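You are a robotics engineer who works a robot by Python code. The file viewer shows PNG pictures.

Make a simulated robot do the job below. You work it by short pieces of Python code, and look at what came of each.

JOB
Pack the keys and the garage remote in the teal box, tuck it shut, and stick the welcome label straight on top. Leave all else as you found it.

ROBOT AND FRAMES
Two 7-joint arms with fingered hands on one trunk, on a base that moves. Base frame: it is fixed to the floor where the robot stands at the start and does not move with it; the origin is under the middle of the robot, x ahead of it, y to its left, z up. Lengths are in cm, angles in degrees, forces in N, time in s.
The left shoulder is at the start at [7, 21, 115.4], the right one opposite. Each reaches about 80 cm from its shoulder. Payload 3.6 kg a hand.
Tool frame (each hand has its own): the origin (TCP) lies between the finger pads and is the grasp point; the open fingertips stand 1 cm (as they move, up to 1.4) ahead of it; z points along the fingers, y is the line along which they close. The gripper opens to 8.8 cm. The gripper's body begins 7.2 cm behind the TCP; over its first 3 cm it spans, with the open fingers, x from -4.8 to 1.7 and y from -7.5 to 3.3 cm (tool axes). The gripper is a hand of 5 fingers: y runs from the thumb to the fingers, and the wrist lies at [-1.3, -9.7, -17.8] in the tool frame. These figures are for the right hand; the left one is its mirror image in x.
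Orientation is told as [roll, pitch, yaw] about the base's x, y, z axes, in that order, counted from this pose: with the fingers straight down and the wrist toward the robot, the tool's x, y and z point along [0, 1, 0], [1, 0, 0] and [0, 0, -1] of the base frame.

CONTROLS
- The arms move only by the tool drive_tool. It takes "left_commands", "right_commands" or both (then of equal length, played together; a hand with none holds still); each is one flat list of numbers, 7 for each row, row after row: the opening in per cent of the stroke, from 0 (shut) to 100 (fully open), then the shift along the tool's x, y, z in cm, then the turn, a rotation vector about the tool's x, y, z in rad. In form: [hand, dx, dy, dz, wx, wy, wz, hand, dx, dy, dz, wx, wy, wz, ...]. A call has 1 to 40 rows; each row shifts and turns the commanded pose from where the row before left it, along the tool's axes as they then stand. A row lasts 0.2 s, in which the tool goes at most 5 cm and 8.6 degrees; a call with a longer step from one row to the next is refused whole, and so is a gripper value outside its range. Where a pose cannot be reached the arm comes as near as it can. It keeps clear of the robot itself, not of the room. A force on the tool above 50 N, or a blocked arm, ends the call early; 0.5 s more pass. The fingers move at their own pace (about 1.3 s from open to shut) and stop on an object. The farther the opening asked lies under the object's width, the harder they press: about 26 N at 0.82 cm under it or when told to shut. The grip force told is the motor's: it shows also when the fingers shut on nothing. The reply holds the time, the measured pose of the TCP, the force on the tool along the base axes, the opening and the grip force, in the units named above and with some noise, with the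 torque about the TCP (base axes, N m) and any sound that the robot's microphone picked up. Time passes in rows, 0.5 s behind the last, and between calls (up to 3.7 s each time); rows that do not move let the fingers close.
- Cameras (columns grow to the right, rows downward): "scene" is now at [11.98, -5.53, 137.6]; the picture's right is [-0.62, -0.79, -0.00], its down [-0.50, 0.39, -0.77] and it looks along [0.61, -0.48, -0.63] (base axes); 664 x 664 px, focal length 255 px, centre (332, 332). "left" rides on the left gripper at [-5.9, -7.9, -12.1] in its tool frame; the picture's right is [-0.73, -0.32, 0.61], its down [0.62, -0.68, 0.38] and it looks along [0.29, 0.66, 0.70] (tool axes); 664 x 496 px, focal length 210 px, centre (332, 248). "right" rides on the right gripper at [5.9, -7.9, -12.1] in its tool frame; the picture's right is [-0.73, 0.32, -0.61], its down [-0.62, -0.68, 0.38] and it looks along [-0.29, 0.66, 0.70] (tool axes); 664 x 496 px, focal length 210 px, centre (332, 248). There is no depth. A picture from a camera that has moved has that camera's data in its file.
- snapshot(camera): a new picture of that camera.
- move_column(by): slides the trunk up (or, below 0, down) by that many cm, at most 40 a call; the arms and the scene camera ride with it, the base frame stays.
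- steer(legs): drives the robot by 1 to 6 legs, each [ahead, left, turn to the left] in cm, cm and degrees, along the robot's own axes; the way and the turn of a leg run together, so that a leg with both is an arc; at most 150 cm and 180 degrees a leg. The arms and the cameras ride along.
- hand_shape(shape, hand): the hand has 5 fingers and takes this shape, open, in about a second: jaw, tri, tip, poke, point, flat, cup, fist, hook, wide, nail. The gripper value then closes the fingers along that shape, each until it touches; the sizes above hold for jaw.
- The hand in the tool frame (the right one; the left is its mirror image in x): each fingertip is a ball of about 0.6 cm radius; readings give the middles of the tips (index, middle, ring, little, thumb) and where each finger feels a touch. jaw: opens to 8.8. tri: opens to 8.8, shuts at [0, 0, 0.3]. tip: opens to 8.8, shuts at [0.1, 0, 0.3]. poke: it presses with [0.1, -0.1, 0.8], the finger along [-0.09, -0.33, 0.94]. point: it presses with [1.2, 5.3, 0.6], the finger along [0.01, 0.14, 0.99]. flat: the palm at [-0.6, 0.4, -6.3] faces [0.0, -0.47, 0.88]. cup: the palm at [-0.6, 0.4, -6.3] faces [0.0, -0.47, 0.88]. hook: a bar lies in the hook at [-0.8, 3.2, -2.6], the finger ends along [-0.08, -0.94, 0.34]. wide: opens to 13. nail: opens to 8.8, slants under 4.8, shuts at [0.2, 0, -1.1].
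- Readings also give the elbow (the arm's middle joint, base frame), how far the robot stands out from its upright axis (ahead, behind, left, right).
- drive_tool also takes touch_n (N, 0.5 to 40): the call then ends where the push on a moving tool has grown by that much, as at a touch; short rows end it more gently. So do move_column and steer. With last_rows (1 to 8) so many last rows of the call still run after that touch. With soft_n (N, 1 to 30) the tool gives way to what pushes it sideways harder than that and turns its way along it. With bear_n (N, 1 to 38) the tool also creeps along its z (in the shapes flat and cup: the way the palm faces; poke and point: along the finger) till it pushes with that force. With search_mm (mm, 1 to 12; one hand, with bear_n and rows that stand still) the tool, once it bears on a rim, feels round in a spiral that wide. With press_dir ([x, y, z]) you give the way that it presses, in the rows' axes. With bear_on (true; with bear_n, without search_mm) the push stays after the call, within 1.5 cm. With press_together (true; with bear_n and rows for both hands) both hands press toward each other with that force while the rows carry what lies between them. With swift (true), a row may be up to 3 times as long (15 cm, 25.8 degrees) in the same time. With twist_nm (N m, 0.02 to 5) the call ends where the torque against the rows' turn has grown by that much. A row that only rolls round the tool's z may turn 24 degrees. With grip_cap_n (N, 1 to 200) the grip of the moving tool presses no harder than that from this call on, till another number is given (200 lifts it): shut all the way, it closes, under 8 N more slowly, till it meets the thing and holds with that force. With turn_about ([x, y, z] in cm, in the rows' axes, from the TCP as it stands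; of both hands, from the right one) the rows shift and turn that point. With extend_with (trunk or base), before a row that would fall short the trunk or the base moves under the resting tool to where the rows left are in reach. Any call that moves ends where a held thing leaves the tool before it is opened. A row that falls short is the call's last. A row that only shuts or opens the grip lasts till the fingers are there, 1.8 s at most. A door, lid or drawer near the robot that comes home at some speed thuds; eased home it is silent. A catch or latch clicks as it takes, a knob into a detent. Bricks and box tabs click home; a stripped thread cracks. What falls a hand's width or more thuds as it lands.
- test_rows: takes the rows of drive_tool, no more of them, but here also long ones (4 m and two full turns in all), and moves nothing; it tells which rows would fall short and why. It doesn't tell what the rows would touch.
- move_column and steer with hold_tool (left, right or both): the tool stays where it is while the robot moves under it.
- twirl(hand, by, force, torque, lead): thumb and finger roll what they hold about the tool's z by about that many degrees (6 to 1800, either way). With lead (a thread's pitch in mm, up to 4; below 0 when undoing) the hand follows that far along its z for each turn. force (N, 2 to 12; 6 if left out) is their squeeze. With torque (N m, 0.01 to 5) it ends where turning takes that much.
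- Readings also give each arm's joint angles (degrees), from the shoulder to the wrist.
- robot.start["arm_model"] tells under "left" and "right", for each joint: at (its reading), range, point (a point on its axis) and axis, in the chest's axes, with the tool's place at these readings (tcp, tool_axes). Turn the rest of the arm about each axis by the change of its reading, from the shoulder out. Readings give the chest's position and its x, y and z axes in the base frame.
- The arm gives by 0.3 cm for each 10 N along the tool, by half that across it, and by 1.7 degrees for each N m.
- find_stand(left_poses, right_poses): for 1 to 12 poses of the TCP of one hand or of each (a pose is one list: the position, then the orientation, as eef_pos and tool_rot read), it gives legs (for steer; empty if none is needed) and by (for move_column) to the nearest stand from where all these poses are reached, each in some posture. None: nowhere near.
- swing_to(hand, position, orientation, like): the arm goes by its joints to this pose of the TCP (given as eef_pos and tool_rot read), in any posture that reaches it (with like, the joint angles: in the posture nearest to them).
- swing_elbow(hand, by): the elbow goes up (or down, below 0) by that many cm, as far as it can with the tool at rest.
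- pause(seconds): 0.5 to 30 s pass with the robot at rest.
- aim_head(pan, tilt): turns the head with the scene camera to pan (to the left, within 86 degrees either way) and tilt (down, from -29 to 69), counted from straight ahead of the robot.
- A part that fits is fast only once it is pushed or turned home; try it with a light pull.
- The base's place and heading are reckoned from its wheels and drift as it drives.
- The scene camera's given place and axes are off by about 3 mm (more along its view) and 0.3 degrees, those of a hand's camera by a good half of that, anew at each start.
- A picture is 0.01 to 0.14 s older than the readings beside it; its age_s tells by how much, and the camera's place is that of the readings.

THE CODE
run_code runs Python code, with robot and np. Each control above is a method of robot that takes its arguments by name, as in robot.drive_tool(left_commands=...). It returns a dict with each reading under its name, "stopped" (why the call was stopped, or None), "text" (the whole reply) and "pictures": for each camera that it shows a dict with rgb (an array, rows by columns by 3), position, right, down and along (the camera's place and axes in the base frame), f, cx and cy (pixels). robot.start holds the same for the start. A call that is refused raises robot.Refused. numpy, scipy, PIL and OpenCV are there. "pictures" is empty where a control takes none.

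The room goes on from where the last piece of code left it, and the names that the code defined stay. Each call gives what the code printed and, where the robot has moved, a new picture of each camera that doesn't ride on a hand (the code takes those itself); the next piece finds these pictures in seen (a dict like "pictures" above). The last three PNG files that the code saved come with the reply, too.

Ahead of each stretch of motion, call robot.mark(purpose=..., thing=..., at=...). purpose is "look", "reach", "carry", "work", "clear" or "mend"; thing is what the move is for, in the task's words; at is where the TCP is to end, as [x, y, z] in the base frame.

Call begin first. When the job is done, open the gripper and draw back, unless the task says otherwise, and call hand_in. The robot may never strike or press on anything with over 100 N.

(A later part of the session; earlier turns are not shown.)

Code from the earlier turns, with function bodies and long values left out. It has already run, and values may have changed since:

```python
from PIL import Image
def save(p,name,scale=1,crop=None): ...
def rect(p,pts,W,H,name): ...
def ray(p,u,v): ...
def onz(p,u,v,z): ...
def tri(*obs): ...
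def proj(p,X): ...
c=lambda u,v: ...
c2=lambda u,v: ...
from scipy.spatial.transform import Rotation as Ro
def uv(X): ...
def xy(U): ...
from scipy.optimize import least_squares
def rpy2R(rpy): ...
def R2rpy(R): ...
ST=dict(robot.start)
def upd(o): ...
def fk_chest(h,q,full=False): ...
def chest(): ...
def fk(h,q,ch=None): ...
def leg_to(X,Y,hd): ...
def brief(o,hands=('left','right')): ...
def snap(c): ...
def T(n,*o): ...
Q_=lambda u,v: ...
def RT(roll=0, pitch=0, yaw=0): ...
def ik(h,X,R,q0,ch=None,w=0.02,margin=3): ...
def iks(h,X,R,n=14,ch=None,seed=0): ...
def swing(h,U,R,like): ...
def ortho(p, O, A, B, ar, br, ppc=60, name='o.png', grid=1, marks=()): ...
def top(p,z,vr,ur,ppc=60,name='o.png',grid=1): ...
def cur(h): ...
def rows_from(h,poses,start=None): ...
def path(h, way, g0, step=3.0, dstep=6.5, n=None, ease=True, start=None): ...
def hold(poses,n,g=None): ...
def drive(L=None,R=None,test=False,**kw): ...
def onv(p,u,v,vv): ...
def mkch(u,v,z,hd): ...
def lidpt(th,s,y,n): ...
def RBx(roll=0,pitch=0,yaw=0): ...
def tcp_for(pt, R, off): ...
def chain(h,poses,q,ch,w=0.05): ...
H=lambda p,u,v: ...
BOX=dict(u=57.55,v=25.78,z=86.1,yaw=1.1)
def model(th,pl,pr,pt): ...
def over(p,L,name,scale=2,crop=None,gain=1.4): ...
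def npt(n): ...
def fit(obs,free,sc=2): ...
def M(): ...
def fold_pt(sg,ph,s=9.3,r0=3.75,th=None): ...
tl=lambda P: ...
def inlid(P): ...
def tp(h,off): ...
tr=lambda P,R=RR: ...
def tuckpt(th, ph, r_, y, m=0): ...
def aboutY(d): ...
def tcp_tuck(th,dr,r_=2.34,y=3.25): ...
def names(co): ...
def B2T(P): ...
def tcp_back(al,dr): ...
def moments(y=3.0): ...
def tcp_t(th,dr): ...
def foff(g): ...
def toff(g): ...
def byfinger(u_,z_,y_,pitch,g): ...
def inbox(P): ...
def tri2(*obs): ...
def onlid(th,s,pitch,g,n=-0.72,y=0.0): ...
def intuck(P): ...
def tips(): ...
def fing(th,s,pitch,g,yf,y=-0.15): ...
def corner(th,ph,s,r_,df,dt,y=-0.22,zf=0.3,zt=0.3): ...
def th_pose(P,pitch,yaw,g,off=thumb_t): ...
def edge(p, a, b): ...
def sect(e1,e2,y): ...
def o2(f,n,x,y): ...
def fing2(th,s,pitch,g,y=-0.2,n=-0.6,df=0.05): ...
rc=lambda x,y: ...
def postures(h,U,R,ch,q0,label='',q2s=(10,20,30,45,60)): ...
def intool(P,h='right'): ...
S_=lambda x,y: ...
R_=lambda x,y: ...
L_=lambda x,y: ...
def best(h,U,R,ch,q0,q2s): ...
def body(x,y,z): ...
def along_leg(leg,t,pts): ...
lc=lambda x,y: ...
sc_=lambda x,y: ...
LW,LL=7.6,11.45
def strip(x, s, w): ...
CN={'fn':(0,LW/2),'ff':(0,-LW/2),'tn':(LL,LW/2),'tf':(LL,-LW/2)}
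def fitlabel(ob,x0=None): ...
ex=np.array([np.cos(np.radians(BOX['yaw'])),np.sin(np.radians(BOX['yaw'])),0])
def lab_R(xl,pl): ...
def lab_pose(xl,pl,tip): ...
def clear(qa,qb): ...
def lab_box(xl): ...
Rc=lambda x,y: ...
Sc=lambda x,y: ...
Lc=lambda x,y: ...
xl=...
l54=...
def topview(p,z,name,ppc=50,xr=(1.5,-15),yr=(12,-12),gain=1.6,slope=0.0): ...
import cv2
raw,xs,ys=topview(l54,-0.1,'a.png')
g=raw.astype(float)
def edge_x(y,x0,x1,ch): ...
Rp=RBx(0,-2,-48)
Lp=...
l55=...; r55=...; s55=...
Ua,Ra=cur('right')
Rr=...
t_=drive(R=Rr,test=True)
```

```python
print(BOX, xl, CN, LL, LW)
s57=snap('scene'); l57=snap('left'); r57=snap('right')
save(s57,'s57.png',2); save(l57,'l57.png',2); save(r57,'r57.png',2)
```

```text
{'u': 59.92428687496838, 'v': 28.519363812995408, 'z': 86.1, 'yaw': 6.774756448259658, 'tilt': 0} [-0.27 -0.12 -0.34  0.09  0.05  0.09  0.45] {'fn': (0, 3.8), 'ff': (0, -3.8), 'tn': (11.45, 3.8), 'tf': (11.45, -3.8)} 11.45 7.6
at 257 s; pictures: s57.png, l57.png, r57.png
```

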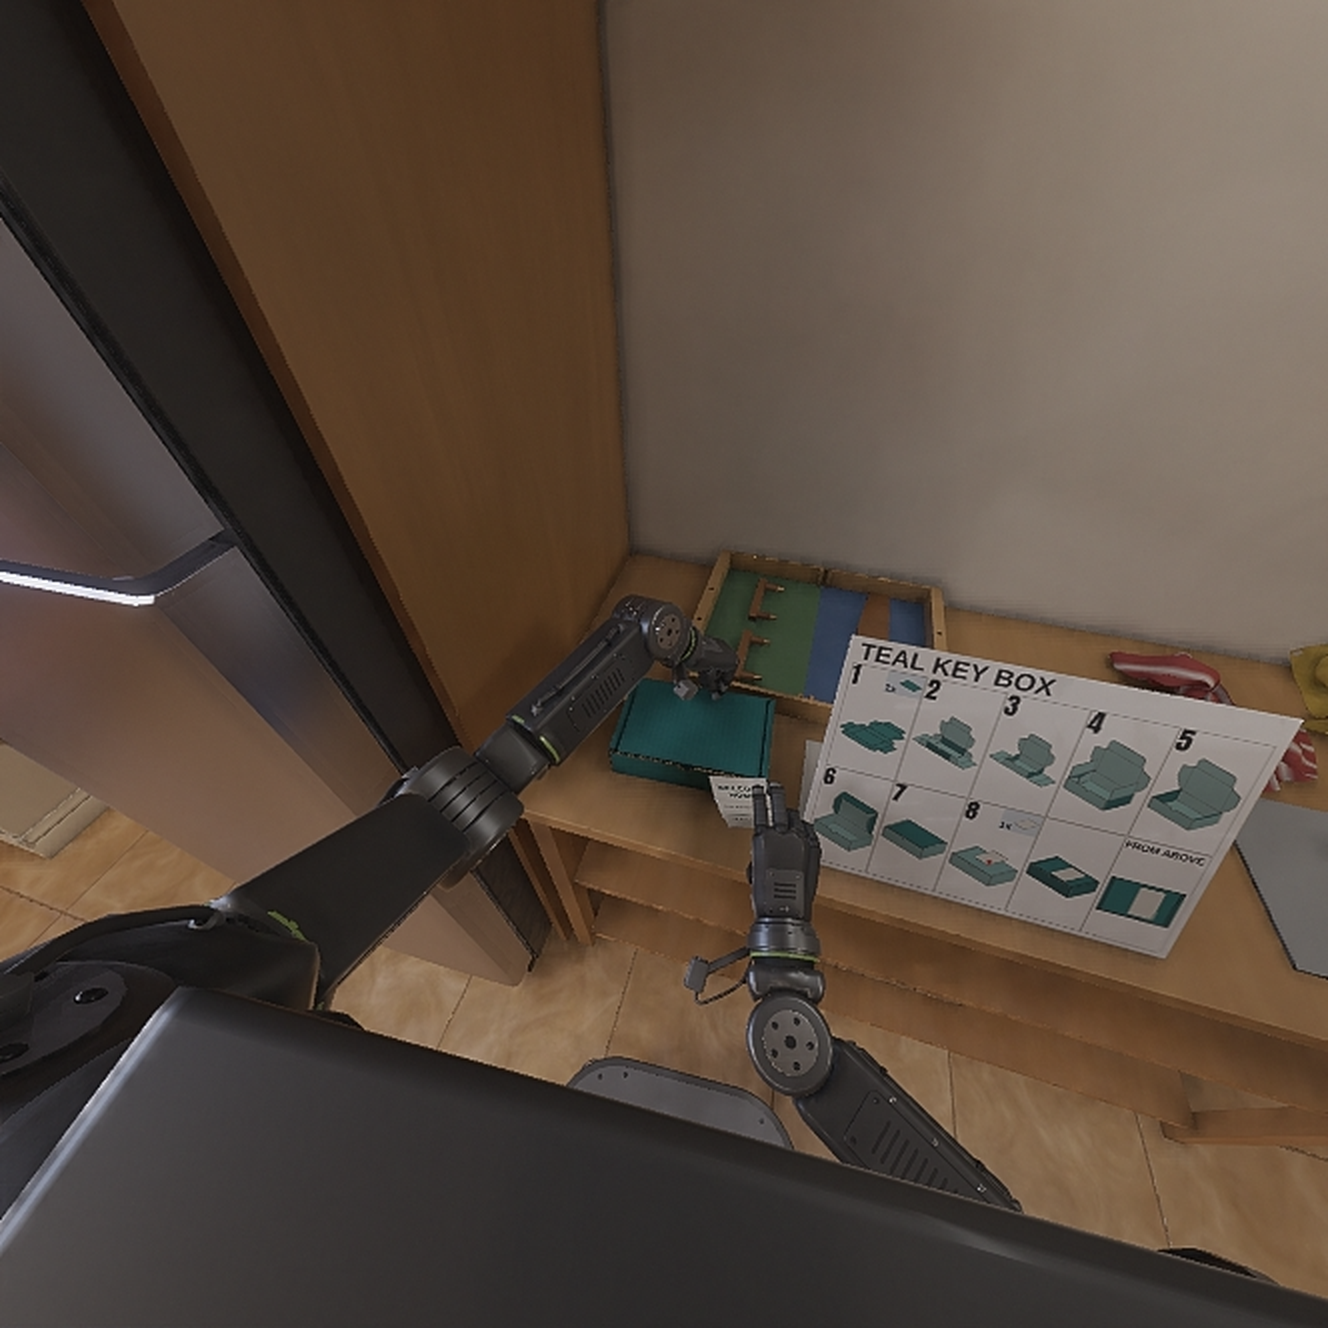

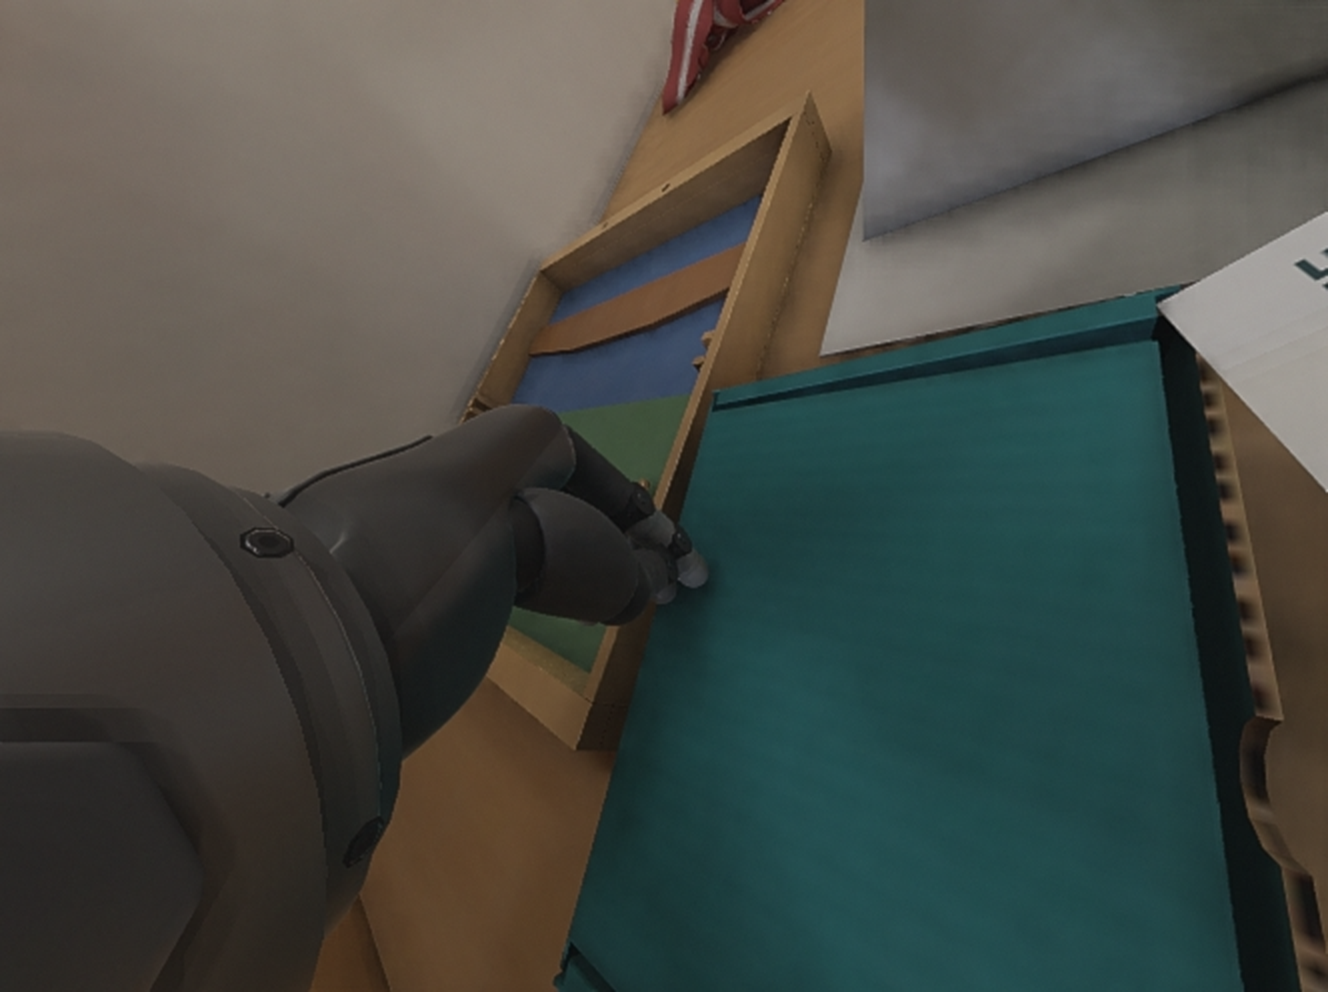

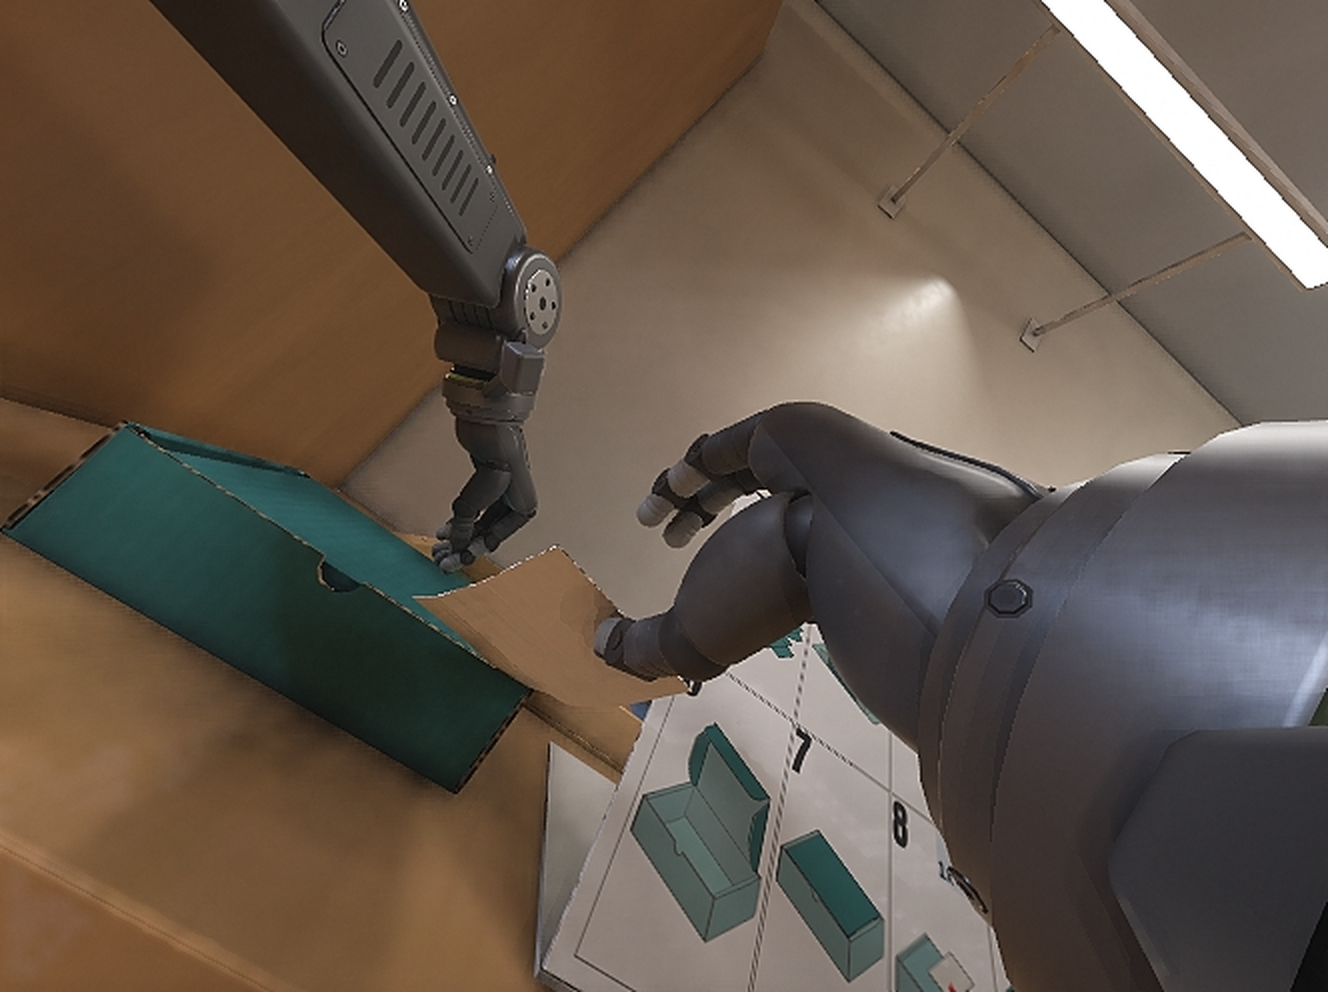

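```python
from PIL import Image
def zoom(p,name,box,sc,gain=1.4):
    a=np.clip(p['rgb'].astype(float)*gain,0,255).astype(np.uint8)
    im=Image.fromarray(a).crop(box); im=im.resize((im.width*sc,im.height*sc),Image.LANCZOS); im.save(name)
zoom(r57,'a.png',(190,240,370,380),7)
zoom(s57,'b.png',(295,320,425,440),9)
zoom(s57,'c.png',(455,385,625,490),8)
```

```text
at 257 s; pictures: a.png, b.png, c.png
```

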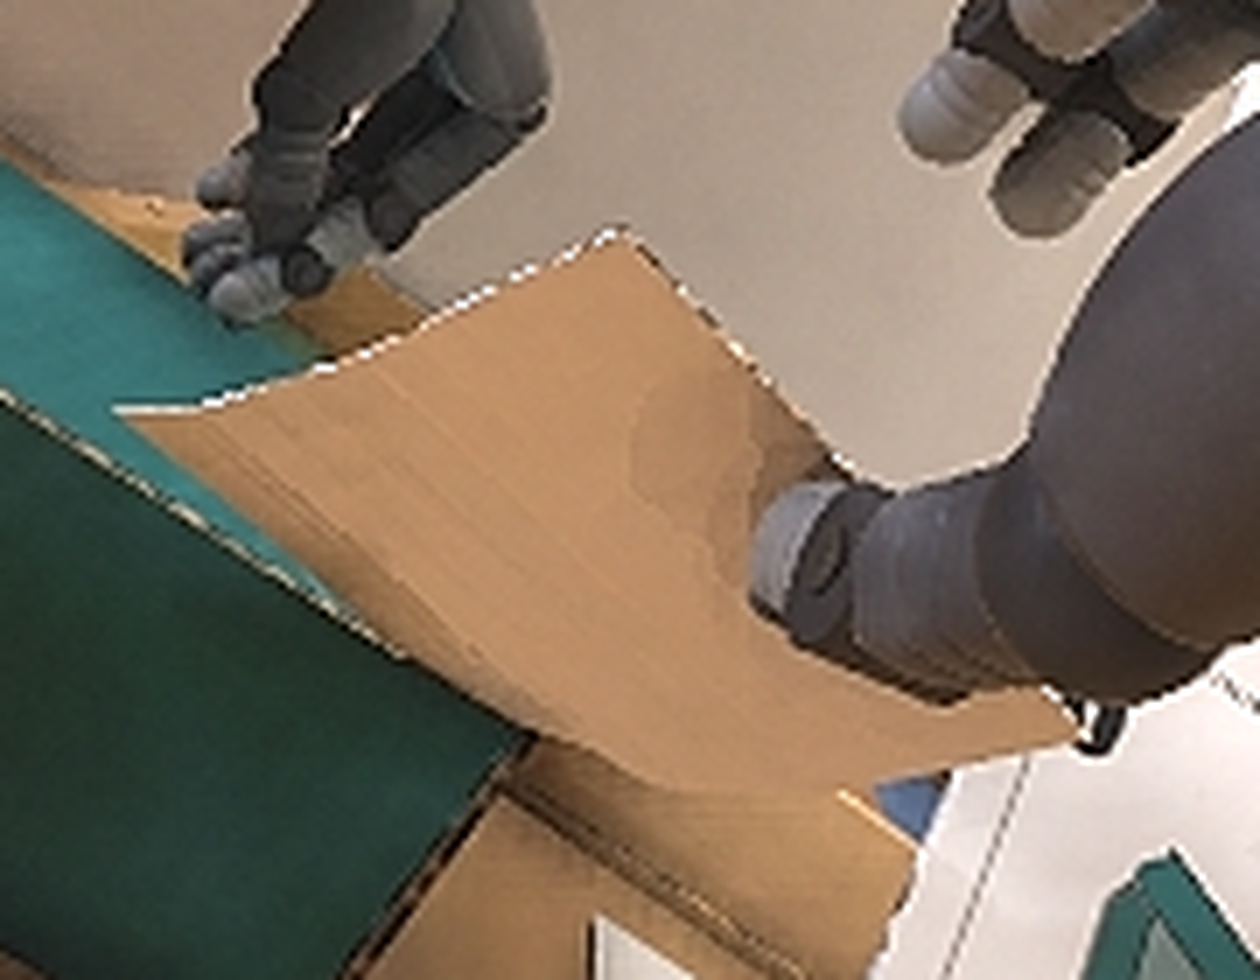

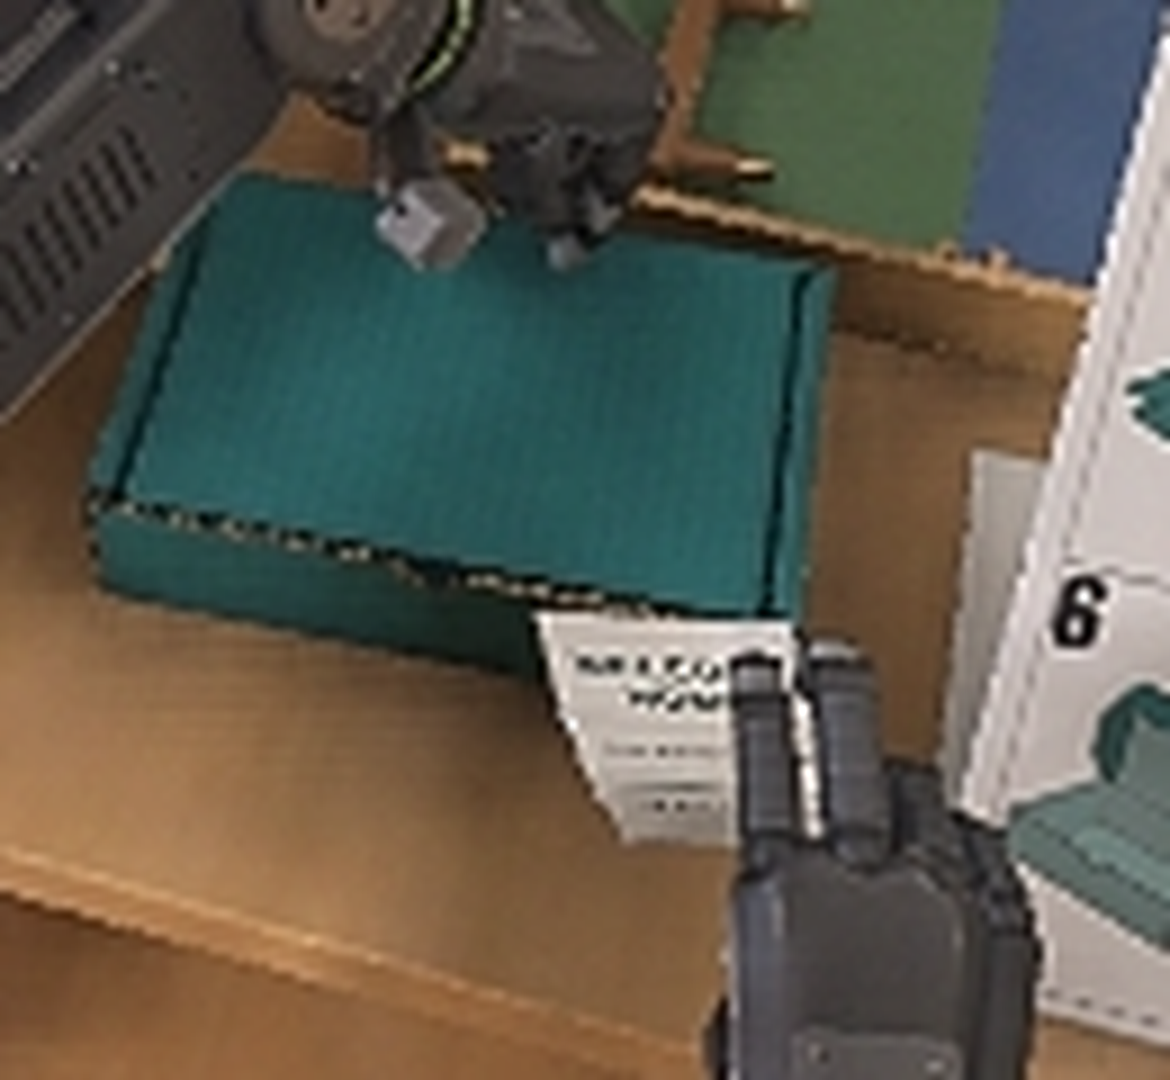

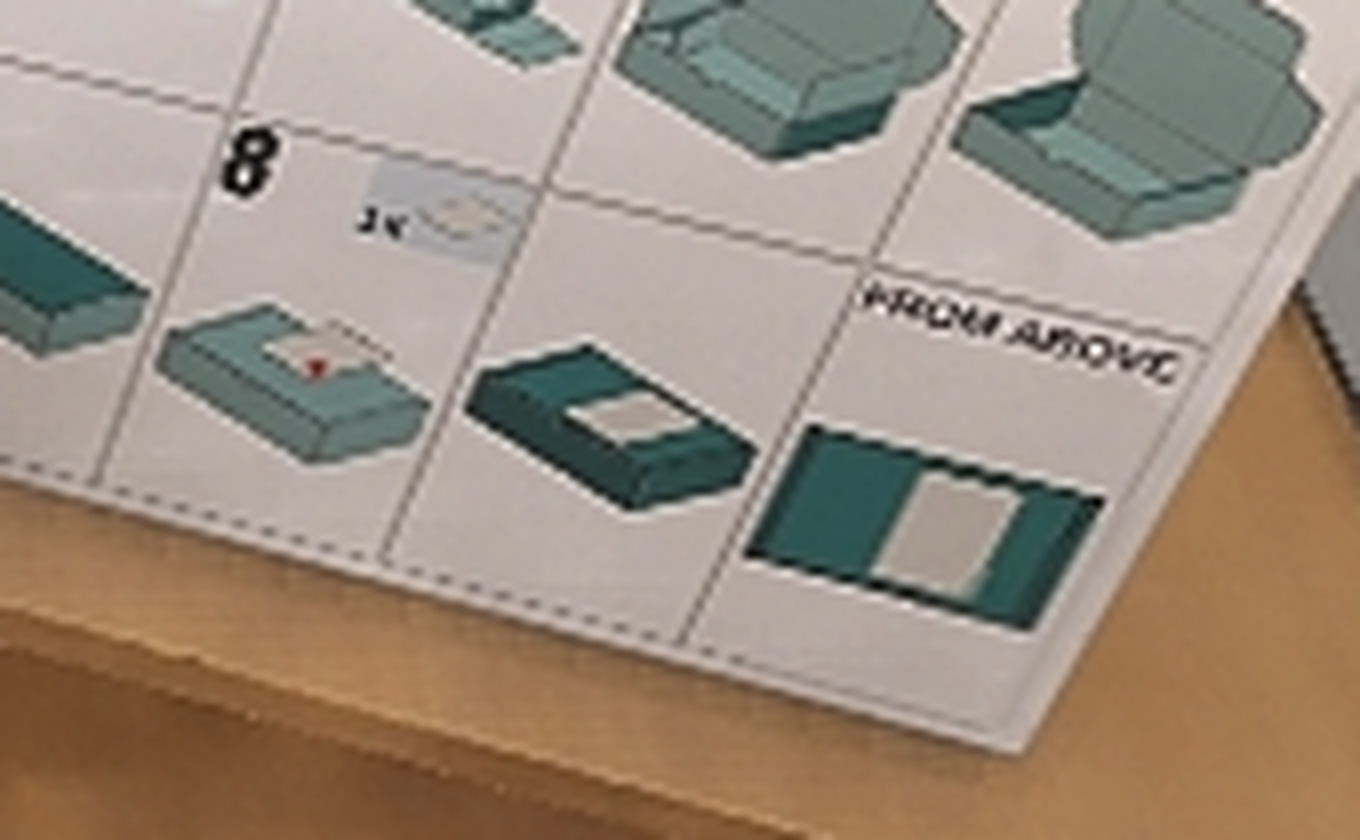

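```python
A=lambda x,y:(r57,190+x/7,240+y/7)
B=lambda x,y:(s57,295+x/9,320+y/9)
Lc=lambda x,y:(l57,x/2,y/2)
Rc=lambda x,y:(r57,x/2,y/2)
fit([o2(B,'BLt',240,175),o2(B,'BRt',835,268),o2(B,'FLt',88,490),o2(B,'FLb',100,583),o2(Rc,'FLt',125,421),o2(Rc,'FLb',2,527),o2(Rc,'FRb',458,793),o2(Rc,'FRt',532,689),o2(Lc,'BRt',713,390)],['u','v','yaw'])
for n,obs in [('tn',(A(112,410),B(538,614))),('fn',(A(622,230),B(625,840))),('tf',(B(790,622),Lc(1157,305))),('tf2',(B(790,622),A(520,735)))]:
    X=tri2(*obs); print(n,X)
print(ST['right_fingertips'], ST.get('right_touch'))
```

```text
{'u': 59.37, 'v': 28.68, 'z': 86.1, 'yaw': 6.48, 'tilt': 0, 'th': 0, 'pl': 90.33, 'pr': 98.64, 'pt': 90} res px [4.2 1.3 1.1 2.2 3.4 3.1 3.5 1.1 2.6]
tn (array([44.74, 23.59, 86.87]), np.float64(0.05132940660708655))
fn (array([35.98, 19.16, 92.71]), np.float64(0.060304911141154334))
tf (array([47.23, 16.58, 86.25]), np.float64(0.09705182454123921))
tf2 (array([47.64, 16.42, 85.72]), np.float64(0.094159221364337))
[[0.73, 2.56, 0.26], [-0.76, 2.68, 0.33], [-2.1, -0.63, -4.67], [-3.05, -0.72, -5.23], [0.03, -2.62, 0.26]] [None, None, None, None, [-0.01, -2.12, 0.34]]
at 257 s; pictures: none, as the robot has not moved
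```

```python
import re
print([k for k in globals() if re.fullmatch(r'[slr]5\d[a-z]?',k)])
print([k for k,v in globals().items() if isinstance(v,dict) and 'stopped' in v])
for k,v in list(globals().items()):
    if isinstance(v,dict) and 'stopped' in v and k!='ST' and v.get('clock',0)>235:
        print('-----',k); brief(v)
import linecache
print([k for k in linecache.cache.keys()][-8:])
a=r57['rgb'].astype(float)[255:365,195:355]
g=a.mean(2); g=np.clip((g-95)/(125-95),0,1)*255
Image.fromarray(g.astype(np.uint8)).resize((160*8,110*8),Image.BICUBIC).save('a.png')
```

```text
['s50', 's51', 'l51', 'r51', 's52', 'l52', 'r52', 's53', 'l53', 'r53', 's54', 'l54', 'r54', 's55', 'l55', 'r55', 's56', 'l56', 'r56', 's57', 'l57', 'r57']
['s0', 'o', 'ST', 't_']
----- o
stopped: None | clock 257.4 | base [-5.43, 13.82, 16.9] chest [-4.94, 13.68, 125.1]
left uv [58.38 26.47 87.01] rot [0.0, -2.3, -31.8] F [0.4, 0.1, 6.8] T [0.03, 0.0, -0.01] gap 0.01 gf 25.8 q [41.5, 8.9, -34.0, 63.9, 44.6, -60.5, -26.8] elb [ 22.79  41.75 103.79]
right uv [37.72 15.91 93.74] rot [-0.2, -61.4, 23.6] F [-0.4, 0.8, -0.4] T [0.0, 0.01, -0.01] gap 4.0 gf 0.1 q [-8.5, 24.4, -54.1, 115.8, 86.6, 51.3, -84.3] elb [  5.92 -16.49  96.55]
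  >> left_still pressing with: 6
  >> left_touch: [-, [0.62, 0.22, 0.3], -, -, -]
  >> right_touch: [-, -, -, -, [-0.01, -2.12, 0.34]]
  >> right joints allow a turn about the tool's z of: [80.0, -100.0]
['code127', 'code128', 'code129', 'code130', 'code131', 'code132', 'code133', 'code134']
at 257 s; pictures: a.png
```

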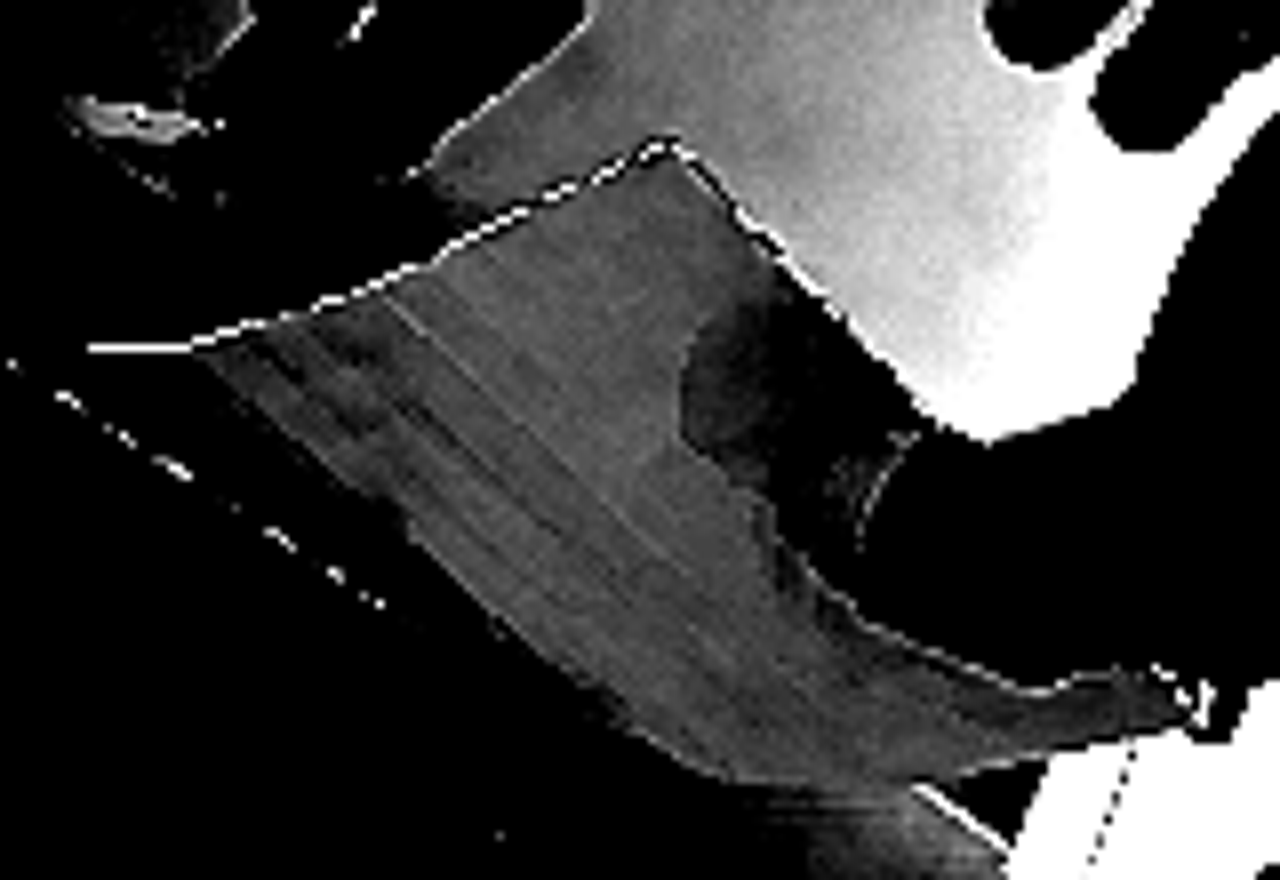

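```python
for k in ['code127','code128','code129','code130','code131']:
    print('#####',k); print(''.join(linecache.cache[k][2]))
save(l55,'a.png',2); save(r55,'b.png',2); zoom(s55,'c.png',(295,320,425,440),9)
```

```text
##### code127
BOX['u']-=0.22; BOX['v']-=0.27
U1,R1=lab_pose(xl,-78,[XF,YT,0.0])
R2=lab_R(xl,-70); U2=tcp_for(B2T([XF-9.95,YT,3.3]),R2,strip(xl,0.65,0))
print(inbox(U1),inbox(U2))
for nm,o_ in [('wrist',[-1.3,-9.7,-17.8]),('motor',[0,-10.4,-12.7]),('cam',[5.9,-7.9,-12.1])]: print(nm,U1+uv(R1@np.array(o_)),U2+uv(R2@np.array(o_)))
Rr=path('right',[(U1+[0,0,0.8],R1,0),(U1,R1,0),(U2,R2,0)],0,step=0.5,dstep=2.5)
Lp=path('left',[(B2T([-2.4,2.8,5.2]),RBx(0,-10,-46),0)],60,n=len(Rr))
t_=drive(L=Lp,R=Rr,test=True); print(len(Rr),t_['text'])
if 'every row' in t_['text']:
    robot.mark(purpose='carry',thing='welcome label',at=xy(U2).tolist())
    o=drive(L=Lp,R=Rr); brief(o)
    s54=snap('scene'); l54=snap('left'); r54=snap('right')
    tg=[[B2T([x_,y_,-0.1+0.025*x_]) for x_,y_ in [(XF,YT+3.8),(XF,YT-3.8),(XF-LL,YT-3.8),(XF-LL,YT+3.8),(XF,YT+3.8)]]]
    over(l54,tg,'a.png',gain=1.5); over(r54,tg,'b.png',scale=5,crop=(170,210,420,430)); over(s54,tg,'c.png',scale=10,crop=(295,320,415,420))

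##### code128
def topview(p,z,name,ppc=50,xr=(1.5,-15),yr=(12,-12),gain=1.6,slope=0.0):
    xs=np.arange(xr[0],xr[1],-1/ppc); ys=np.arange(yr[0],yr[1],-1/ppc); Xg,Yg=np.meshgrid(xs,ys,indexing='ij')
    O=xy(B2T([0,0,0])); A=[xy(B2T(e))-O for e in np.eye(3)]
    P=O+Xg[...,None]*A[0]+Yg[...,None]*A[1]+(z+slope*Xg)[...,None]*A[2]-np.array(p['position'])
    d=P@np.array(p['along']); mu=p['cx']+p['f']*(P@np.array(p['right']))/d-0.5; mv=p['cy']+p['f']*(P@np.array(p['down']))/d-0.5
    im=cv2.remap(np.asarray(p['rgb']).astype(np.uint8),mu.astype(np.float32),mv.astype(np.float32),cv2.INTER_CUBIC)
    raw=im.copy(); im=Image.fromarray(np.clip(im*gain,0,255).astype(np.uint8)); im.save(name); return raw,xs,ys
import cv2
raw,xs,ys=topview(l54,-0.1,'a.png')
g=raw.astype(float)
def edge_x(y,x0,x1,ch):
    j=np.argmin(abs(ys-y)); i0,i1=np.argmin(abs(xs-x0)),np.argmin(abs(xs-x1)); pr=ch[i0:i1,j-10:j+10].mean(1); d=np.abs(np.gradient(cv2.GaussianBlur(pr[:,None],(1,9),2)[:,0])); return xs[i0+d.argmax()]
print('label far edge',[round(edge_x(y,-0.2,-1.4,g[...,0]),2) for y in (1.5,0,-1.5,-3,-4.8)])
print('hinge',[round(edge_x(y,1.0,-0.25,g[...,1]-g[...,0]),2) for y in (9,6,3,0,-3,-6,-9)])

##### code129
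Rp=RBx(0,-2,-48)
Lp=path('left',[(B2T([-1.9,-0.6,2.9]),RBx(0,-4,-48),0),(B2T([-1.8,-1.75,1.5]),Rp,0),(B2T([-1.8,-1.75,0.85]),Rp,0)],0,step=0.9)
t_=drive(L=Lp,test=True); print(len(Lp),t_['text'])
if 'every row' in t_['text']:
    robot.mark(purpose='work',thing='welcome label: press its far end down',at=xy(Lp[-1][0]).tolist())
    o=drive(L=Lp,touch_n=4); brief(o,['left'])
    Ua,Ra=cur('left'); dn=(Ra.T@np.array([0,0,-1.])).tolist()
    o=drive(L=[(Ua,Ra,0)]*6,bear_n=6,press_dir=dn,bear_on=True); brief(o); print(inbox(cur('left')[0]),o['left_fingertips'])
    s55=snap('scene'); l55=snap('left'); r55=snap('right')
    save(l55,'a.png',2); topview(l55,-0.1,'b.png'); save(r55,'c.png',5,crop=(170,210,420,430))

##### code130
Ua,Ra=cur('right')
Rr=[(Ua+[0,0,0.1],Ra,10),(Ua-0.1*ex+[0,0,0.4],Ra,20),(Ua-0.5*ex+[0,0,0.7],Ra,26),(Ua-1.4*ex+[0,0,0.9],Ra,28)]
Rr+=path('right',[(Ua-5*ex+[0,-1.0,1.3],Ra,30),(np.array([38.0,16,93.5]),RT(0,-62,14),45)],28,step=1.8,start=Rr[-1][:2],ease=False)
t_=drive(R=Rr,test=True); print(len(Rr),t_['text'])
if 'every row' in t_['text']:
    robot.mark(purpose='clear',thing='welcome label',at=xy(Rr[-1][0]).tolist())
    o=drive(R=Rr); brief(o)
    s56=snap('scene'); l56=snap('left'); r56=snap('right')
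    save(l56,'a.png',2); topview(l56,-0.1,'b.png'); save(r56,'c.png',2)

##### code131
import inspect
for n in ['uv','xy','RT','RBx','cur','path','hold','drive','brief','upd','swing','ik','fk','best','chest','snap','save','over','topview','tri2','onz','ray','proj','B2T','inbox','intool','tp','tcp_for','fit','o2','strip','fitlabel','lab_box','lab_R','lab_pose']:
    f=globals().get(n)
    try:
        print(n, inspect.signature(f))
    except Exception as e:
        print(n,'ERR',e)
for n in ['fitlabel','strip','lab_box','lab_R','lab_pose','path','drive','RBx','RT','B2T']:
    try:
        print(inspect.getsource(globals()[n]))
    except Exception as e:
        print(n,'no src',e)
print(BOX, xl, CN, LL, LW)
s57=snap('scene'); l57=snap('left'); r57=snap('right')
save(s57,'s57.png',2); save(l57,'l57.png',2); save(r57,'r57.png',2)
at 257 s; pictures: a.png, b.png, c.png
```

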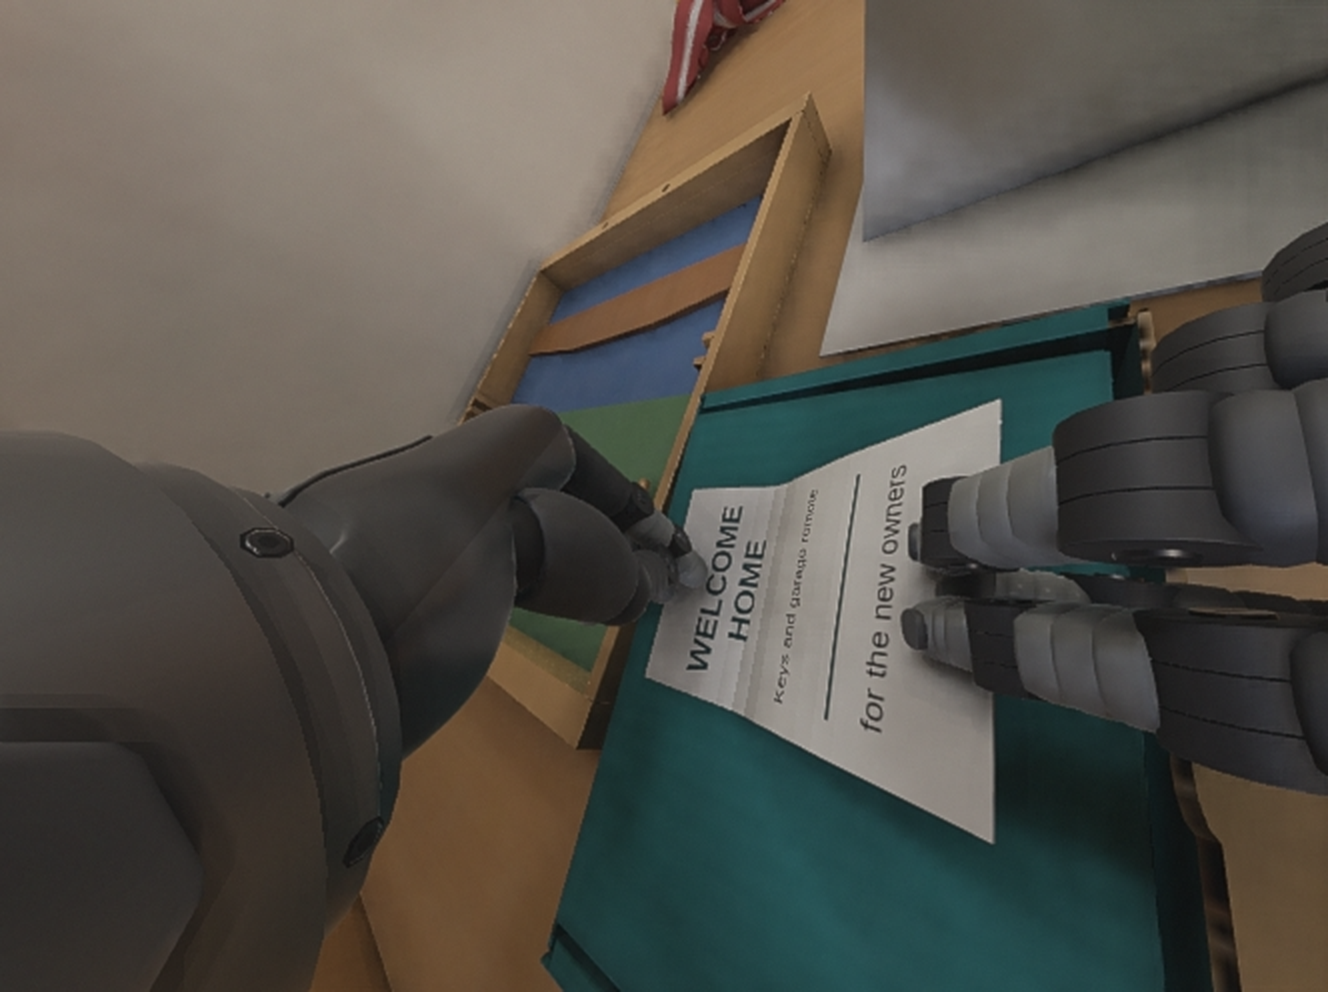

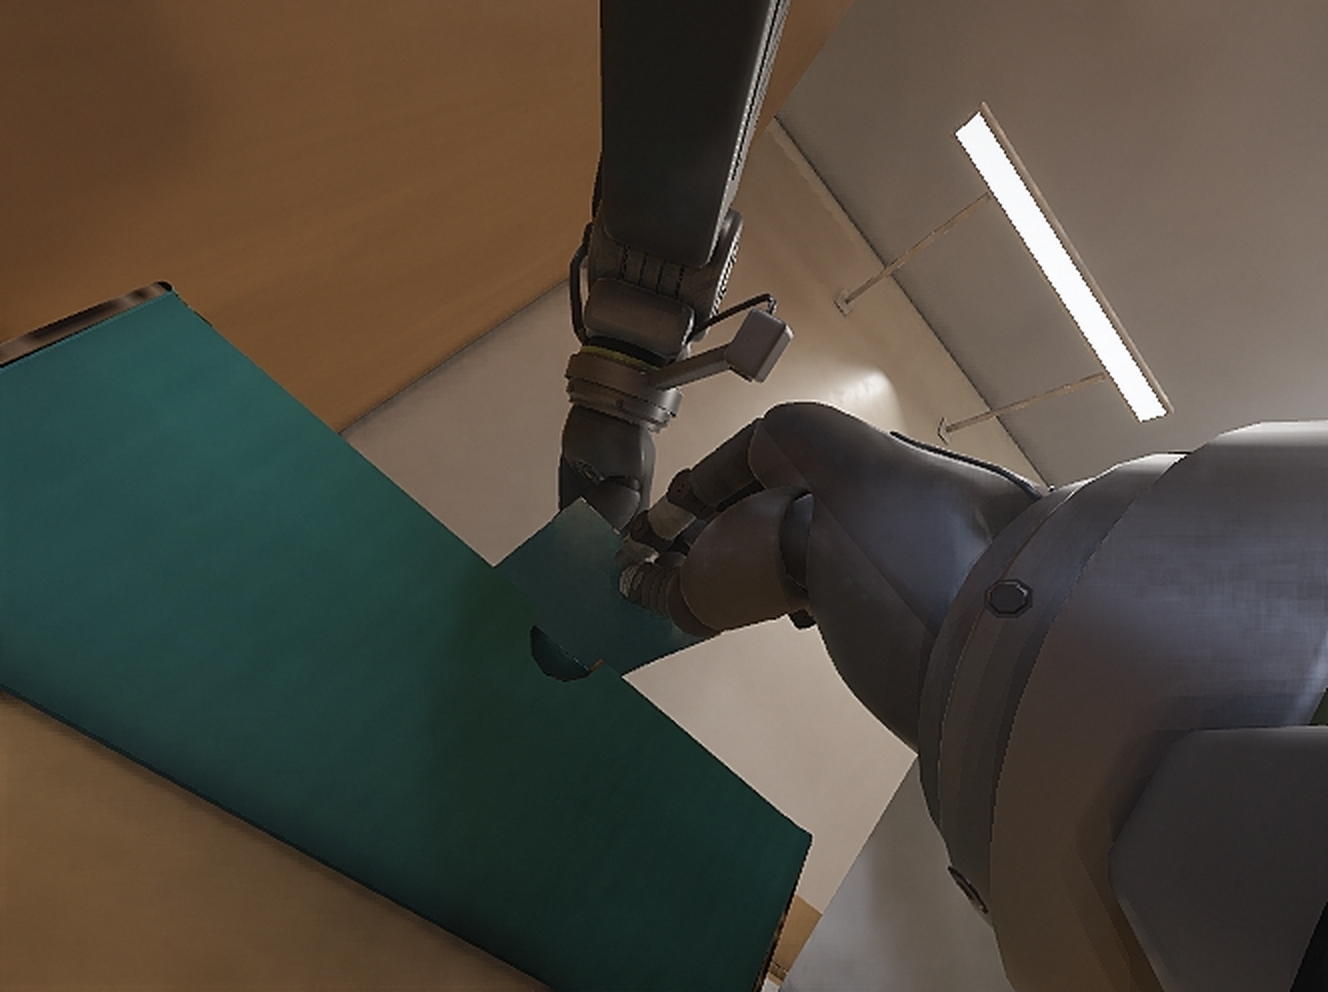

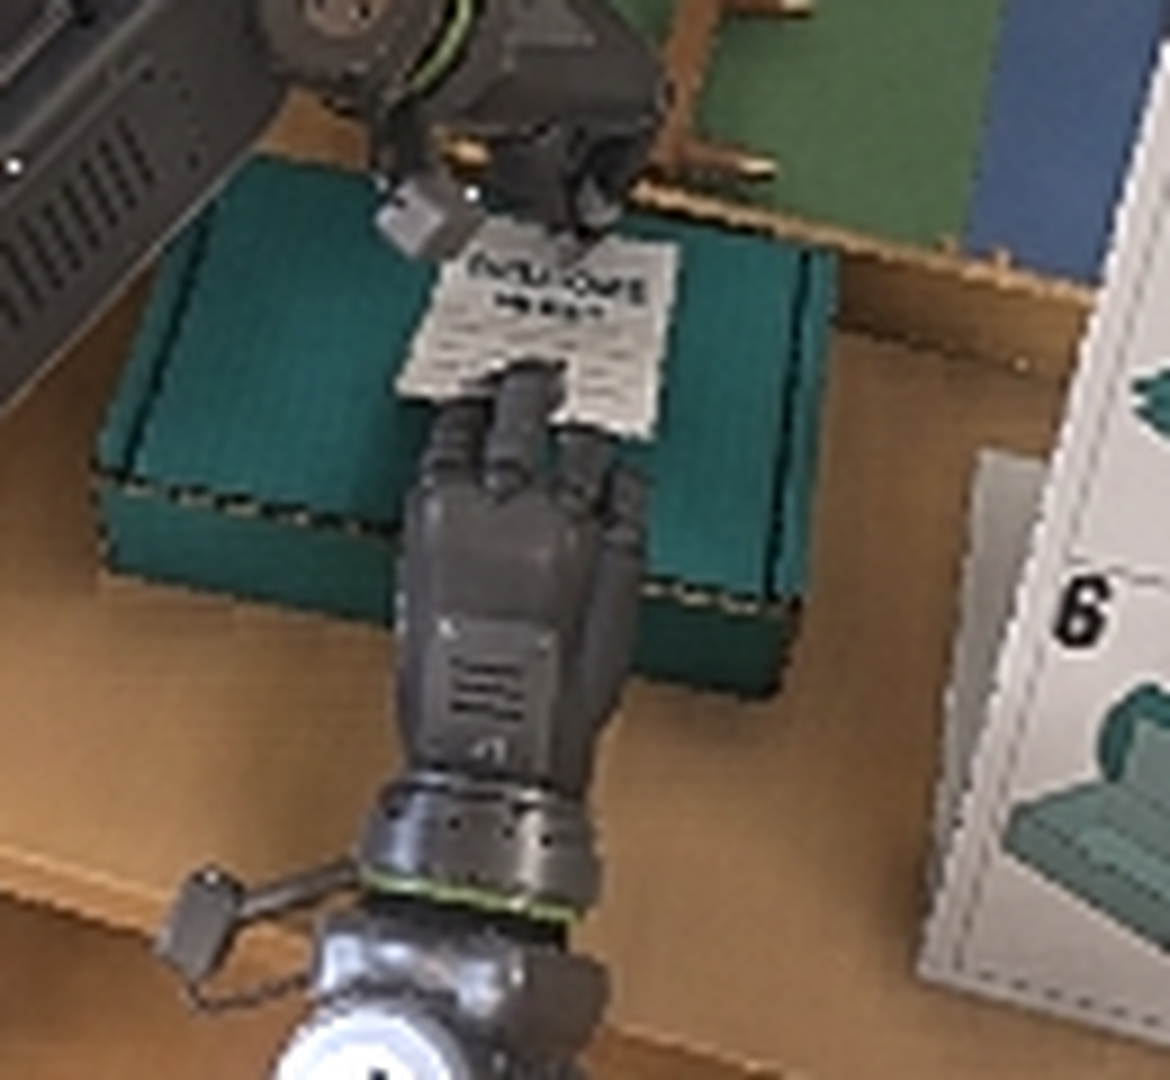

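```python
SG=LL/3
def strip3(x,s,w):
    Rm=Ro.from_rotvec(x[3:6]).as_matrix(); P=np.array([w,0,0.]); an=[0,x[6],x[6]+x[7]]
    for i in range(3):
        d=np.clip(s-i*SG,0,SG); P=P+d*np.array([0,-np.sin(an[i]),np.cos(an[i])])
    return x[:3]+Rm@P
CN3={**CN,'an':(SG,3.8),'af':(SG,-3.8),'bn':(2*SG,3.8),'bf':(2*SG,-3.8)}
def fit3(ob,x0,pose=None,prior=None,show=True):
    U,R=pose or cur('right')
    def f(x):
        r=np.concatenate([proj(p,xy(U)+R@strip3(x,*CN3[n]))-np.array([a,b]) for n,p,a,b in ob])
        return np.r_[r,prior(x)] if prior else r
    s=least_squares(f,x0)
    print('end',s.x[:3].round(2),'rot',np.degrees(s.x[3:6]).round(1),'bends',np.degrees(s.x[6:]).round(1),'res',np.abs(s.fun[:2*len(ob)]).reshape(-1,2).max(1).round(1))
    if show:
        for n in CN3: print('  ',n,strip3(s.x,*CN3[n]).round(2),inbox(U+uv(R@strip3(s.x,*CN3[n]))).round(2))
    return s.x
A2=lambda x,y:(r57,195+x/8,255+y/8)
x3=fit3([('fn',*A2(668,143)),('an',*A2(378,288)),('bn',*A2(190,345)),('tn',*A2(88,347)),('ff',*A2(1195,728)),('af',*A2(900,785)),('bf',*A2(730,778)),('fn',*B(625,840)),('tn',*B(538,614)),('tf',*B(790,622)),('tf',*Lc(1157,305))],np.array([0,-2,-0.3,0.2,0.2,0,0,-0.2]))
Rm=Ro.from_rotvec(x3[3:6]).as_matrix()
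print('thumb centre in label frame',Rm.T@(np.array([0.03,-2.62,0.26])-x3[:3]),'touch',Rm.T@(np.array([-0.01,-2.12,0.34])-x3[:3]))
print(Ro.from_rotvec(x3[3:6]).as_euler('xyz',degrees=True))
zoom(l55,'a.png',(430,250,560,360),9,1.8); zoom(l55,'b.png',(300,240,400,340),10,2.0); zoom(r55,'c.png',(280,245,370,330),12,2.5)
```

```text
end [-0.1  -1.9   0.09] rot [12.2 10.5  4.1] bends [-11.6  -7.4] res [1.  0.7 1.6 2.6 2.  1.1 4.3 1.6 0.6 1.7 0.9]
   fn [ 3.63 -1.55 -0.57] [-24.65  -6.81   6.54]
   ff [-3.83 -2.24  0.74] [-22.87 -14.09   5.32]
   tn [ 5.62 -1.87 10.59] [-15.34  -3.59   0.92]
   tf [-1.83 -2.55 11.91] [-13.55 -10.88  -0.3 ]
   an [ 4.34 -2.33  3.1 ] [-21.92  -5.73   4.1 ]
   af [-3.11 -3.02  4.41] [-20.13 -13.02   2.89]
   bn [ 5.01 -2.35  6.86] [-18.74  -4.65   2.29]
   bf [-2.45 -3.03  8.17] [-16.95 -11.94   1.07]
thumb centre in label frame [ 0.03 -0.67  0.34] touch [ 0.03 -0.17  0.31]
[12.72  9.94  5.25]
at 257 s; pictures: a.png, b.png, c.png
```

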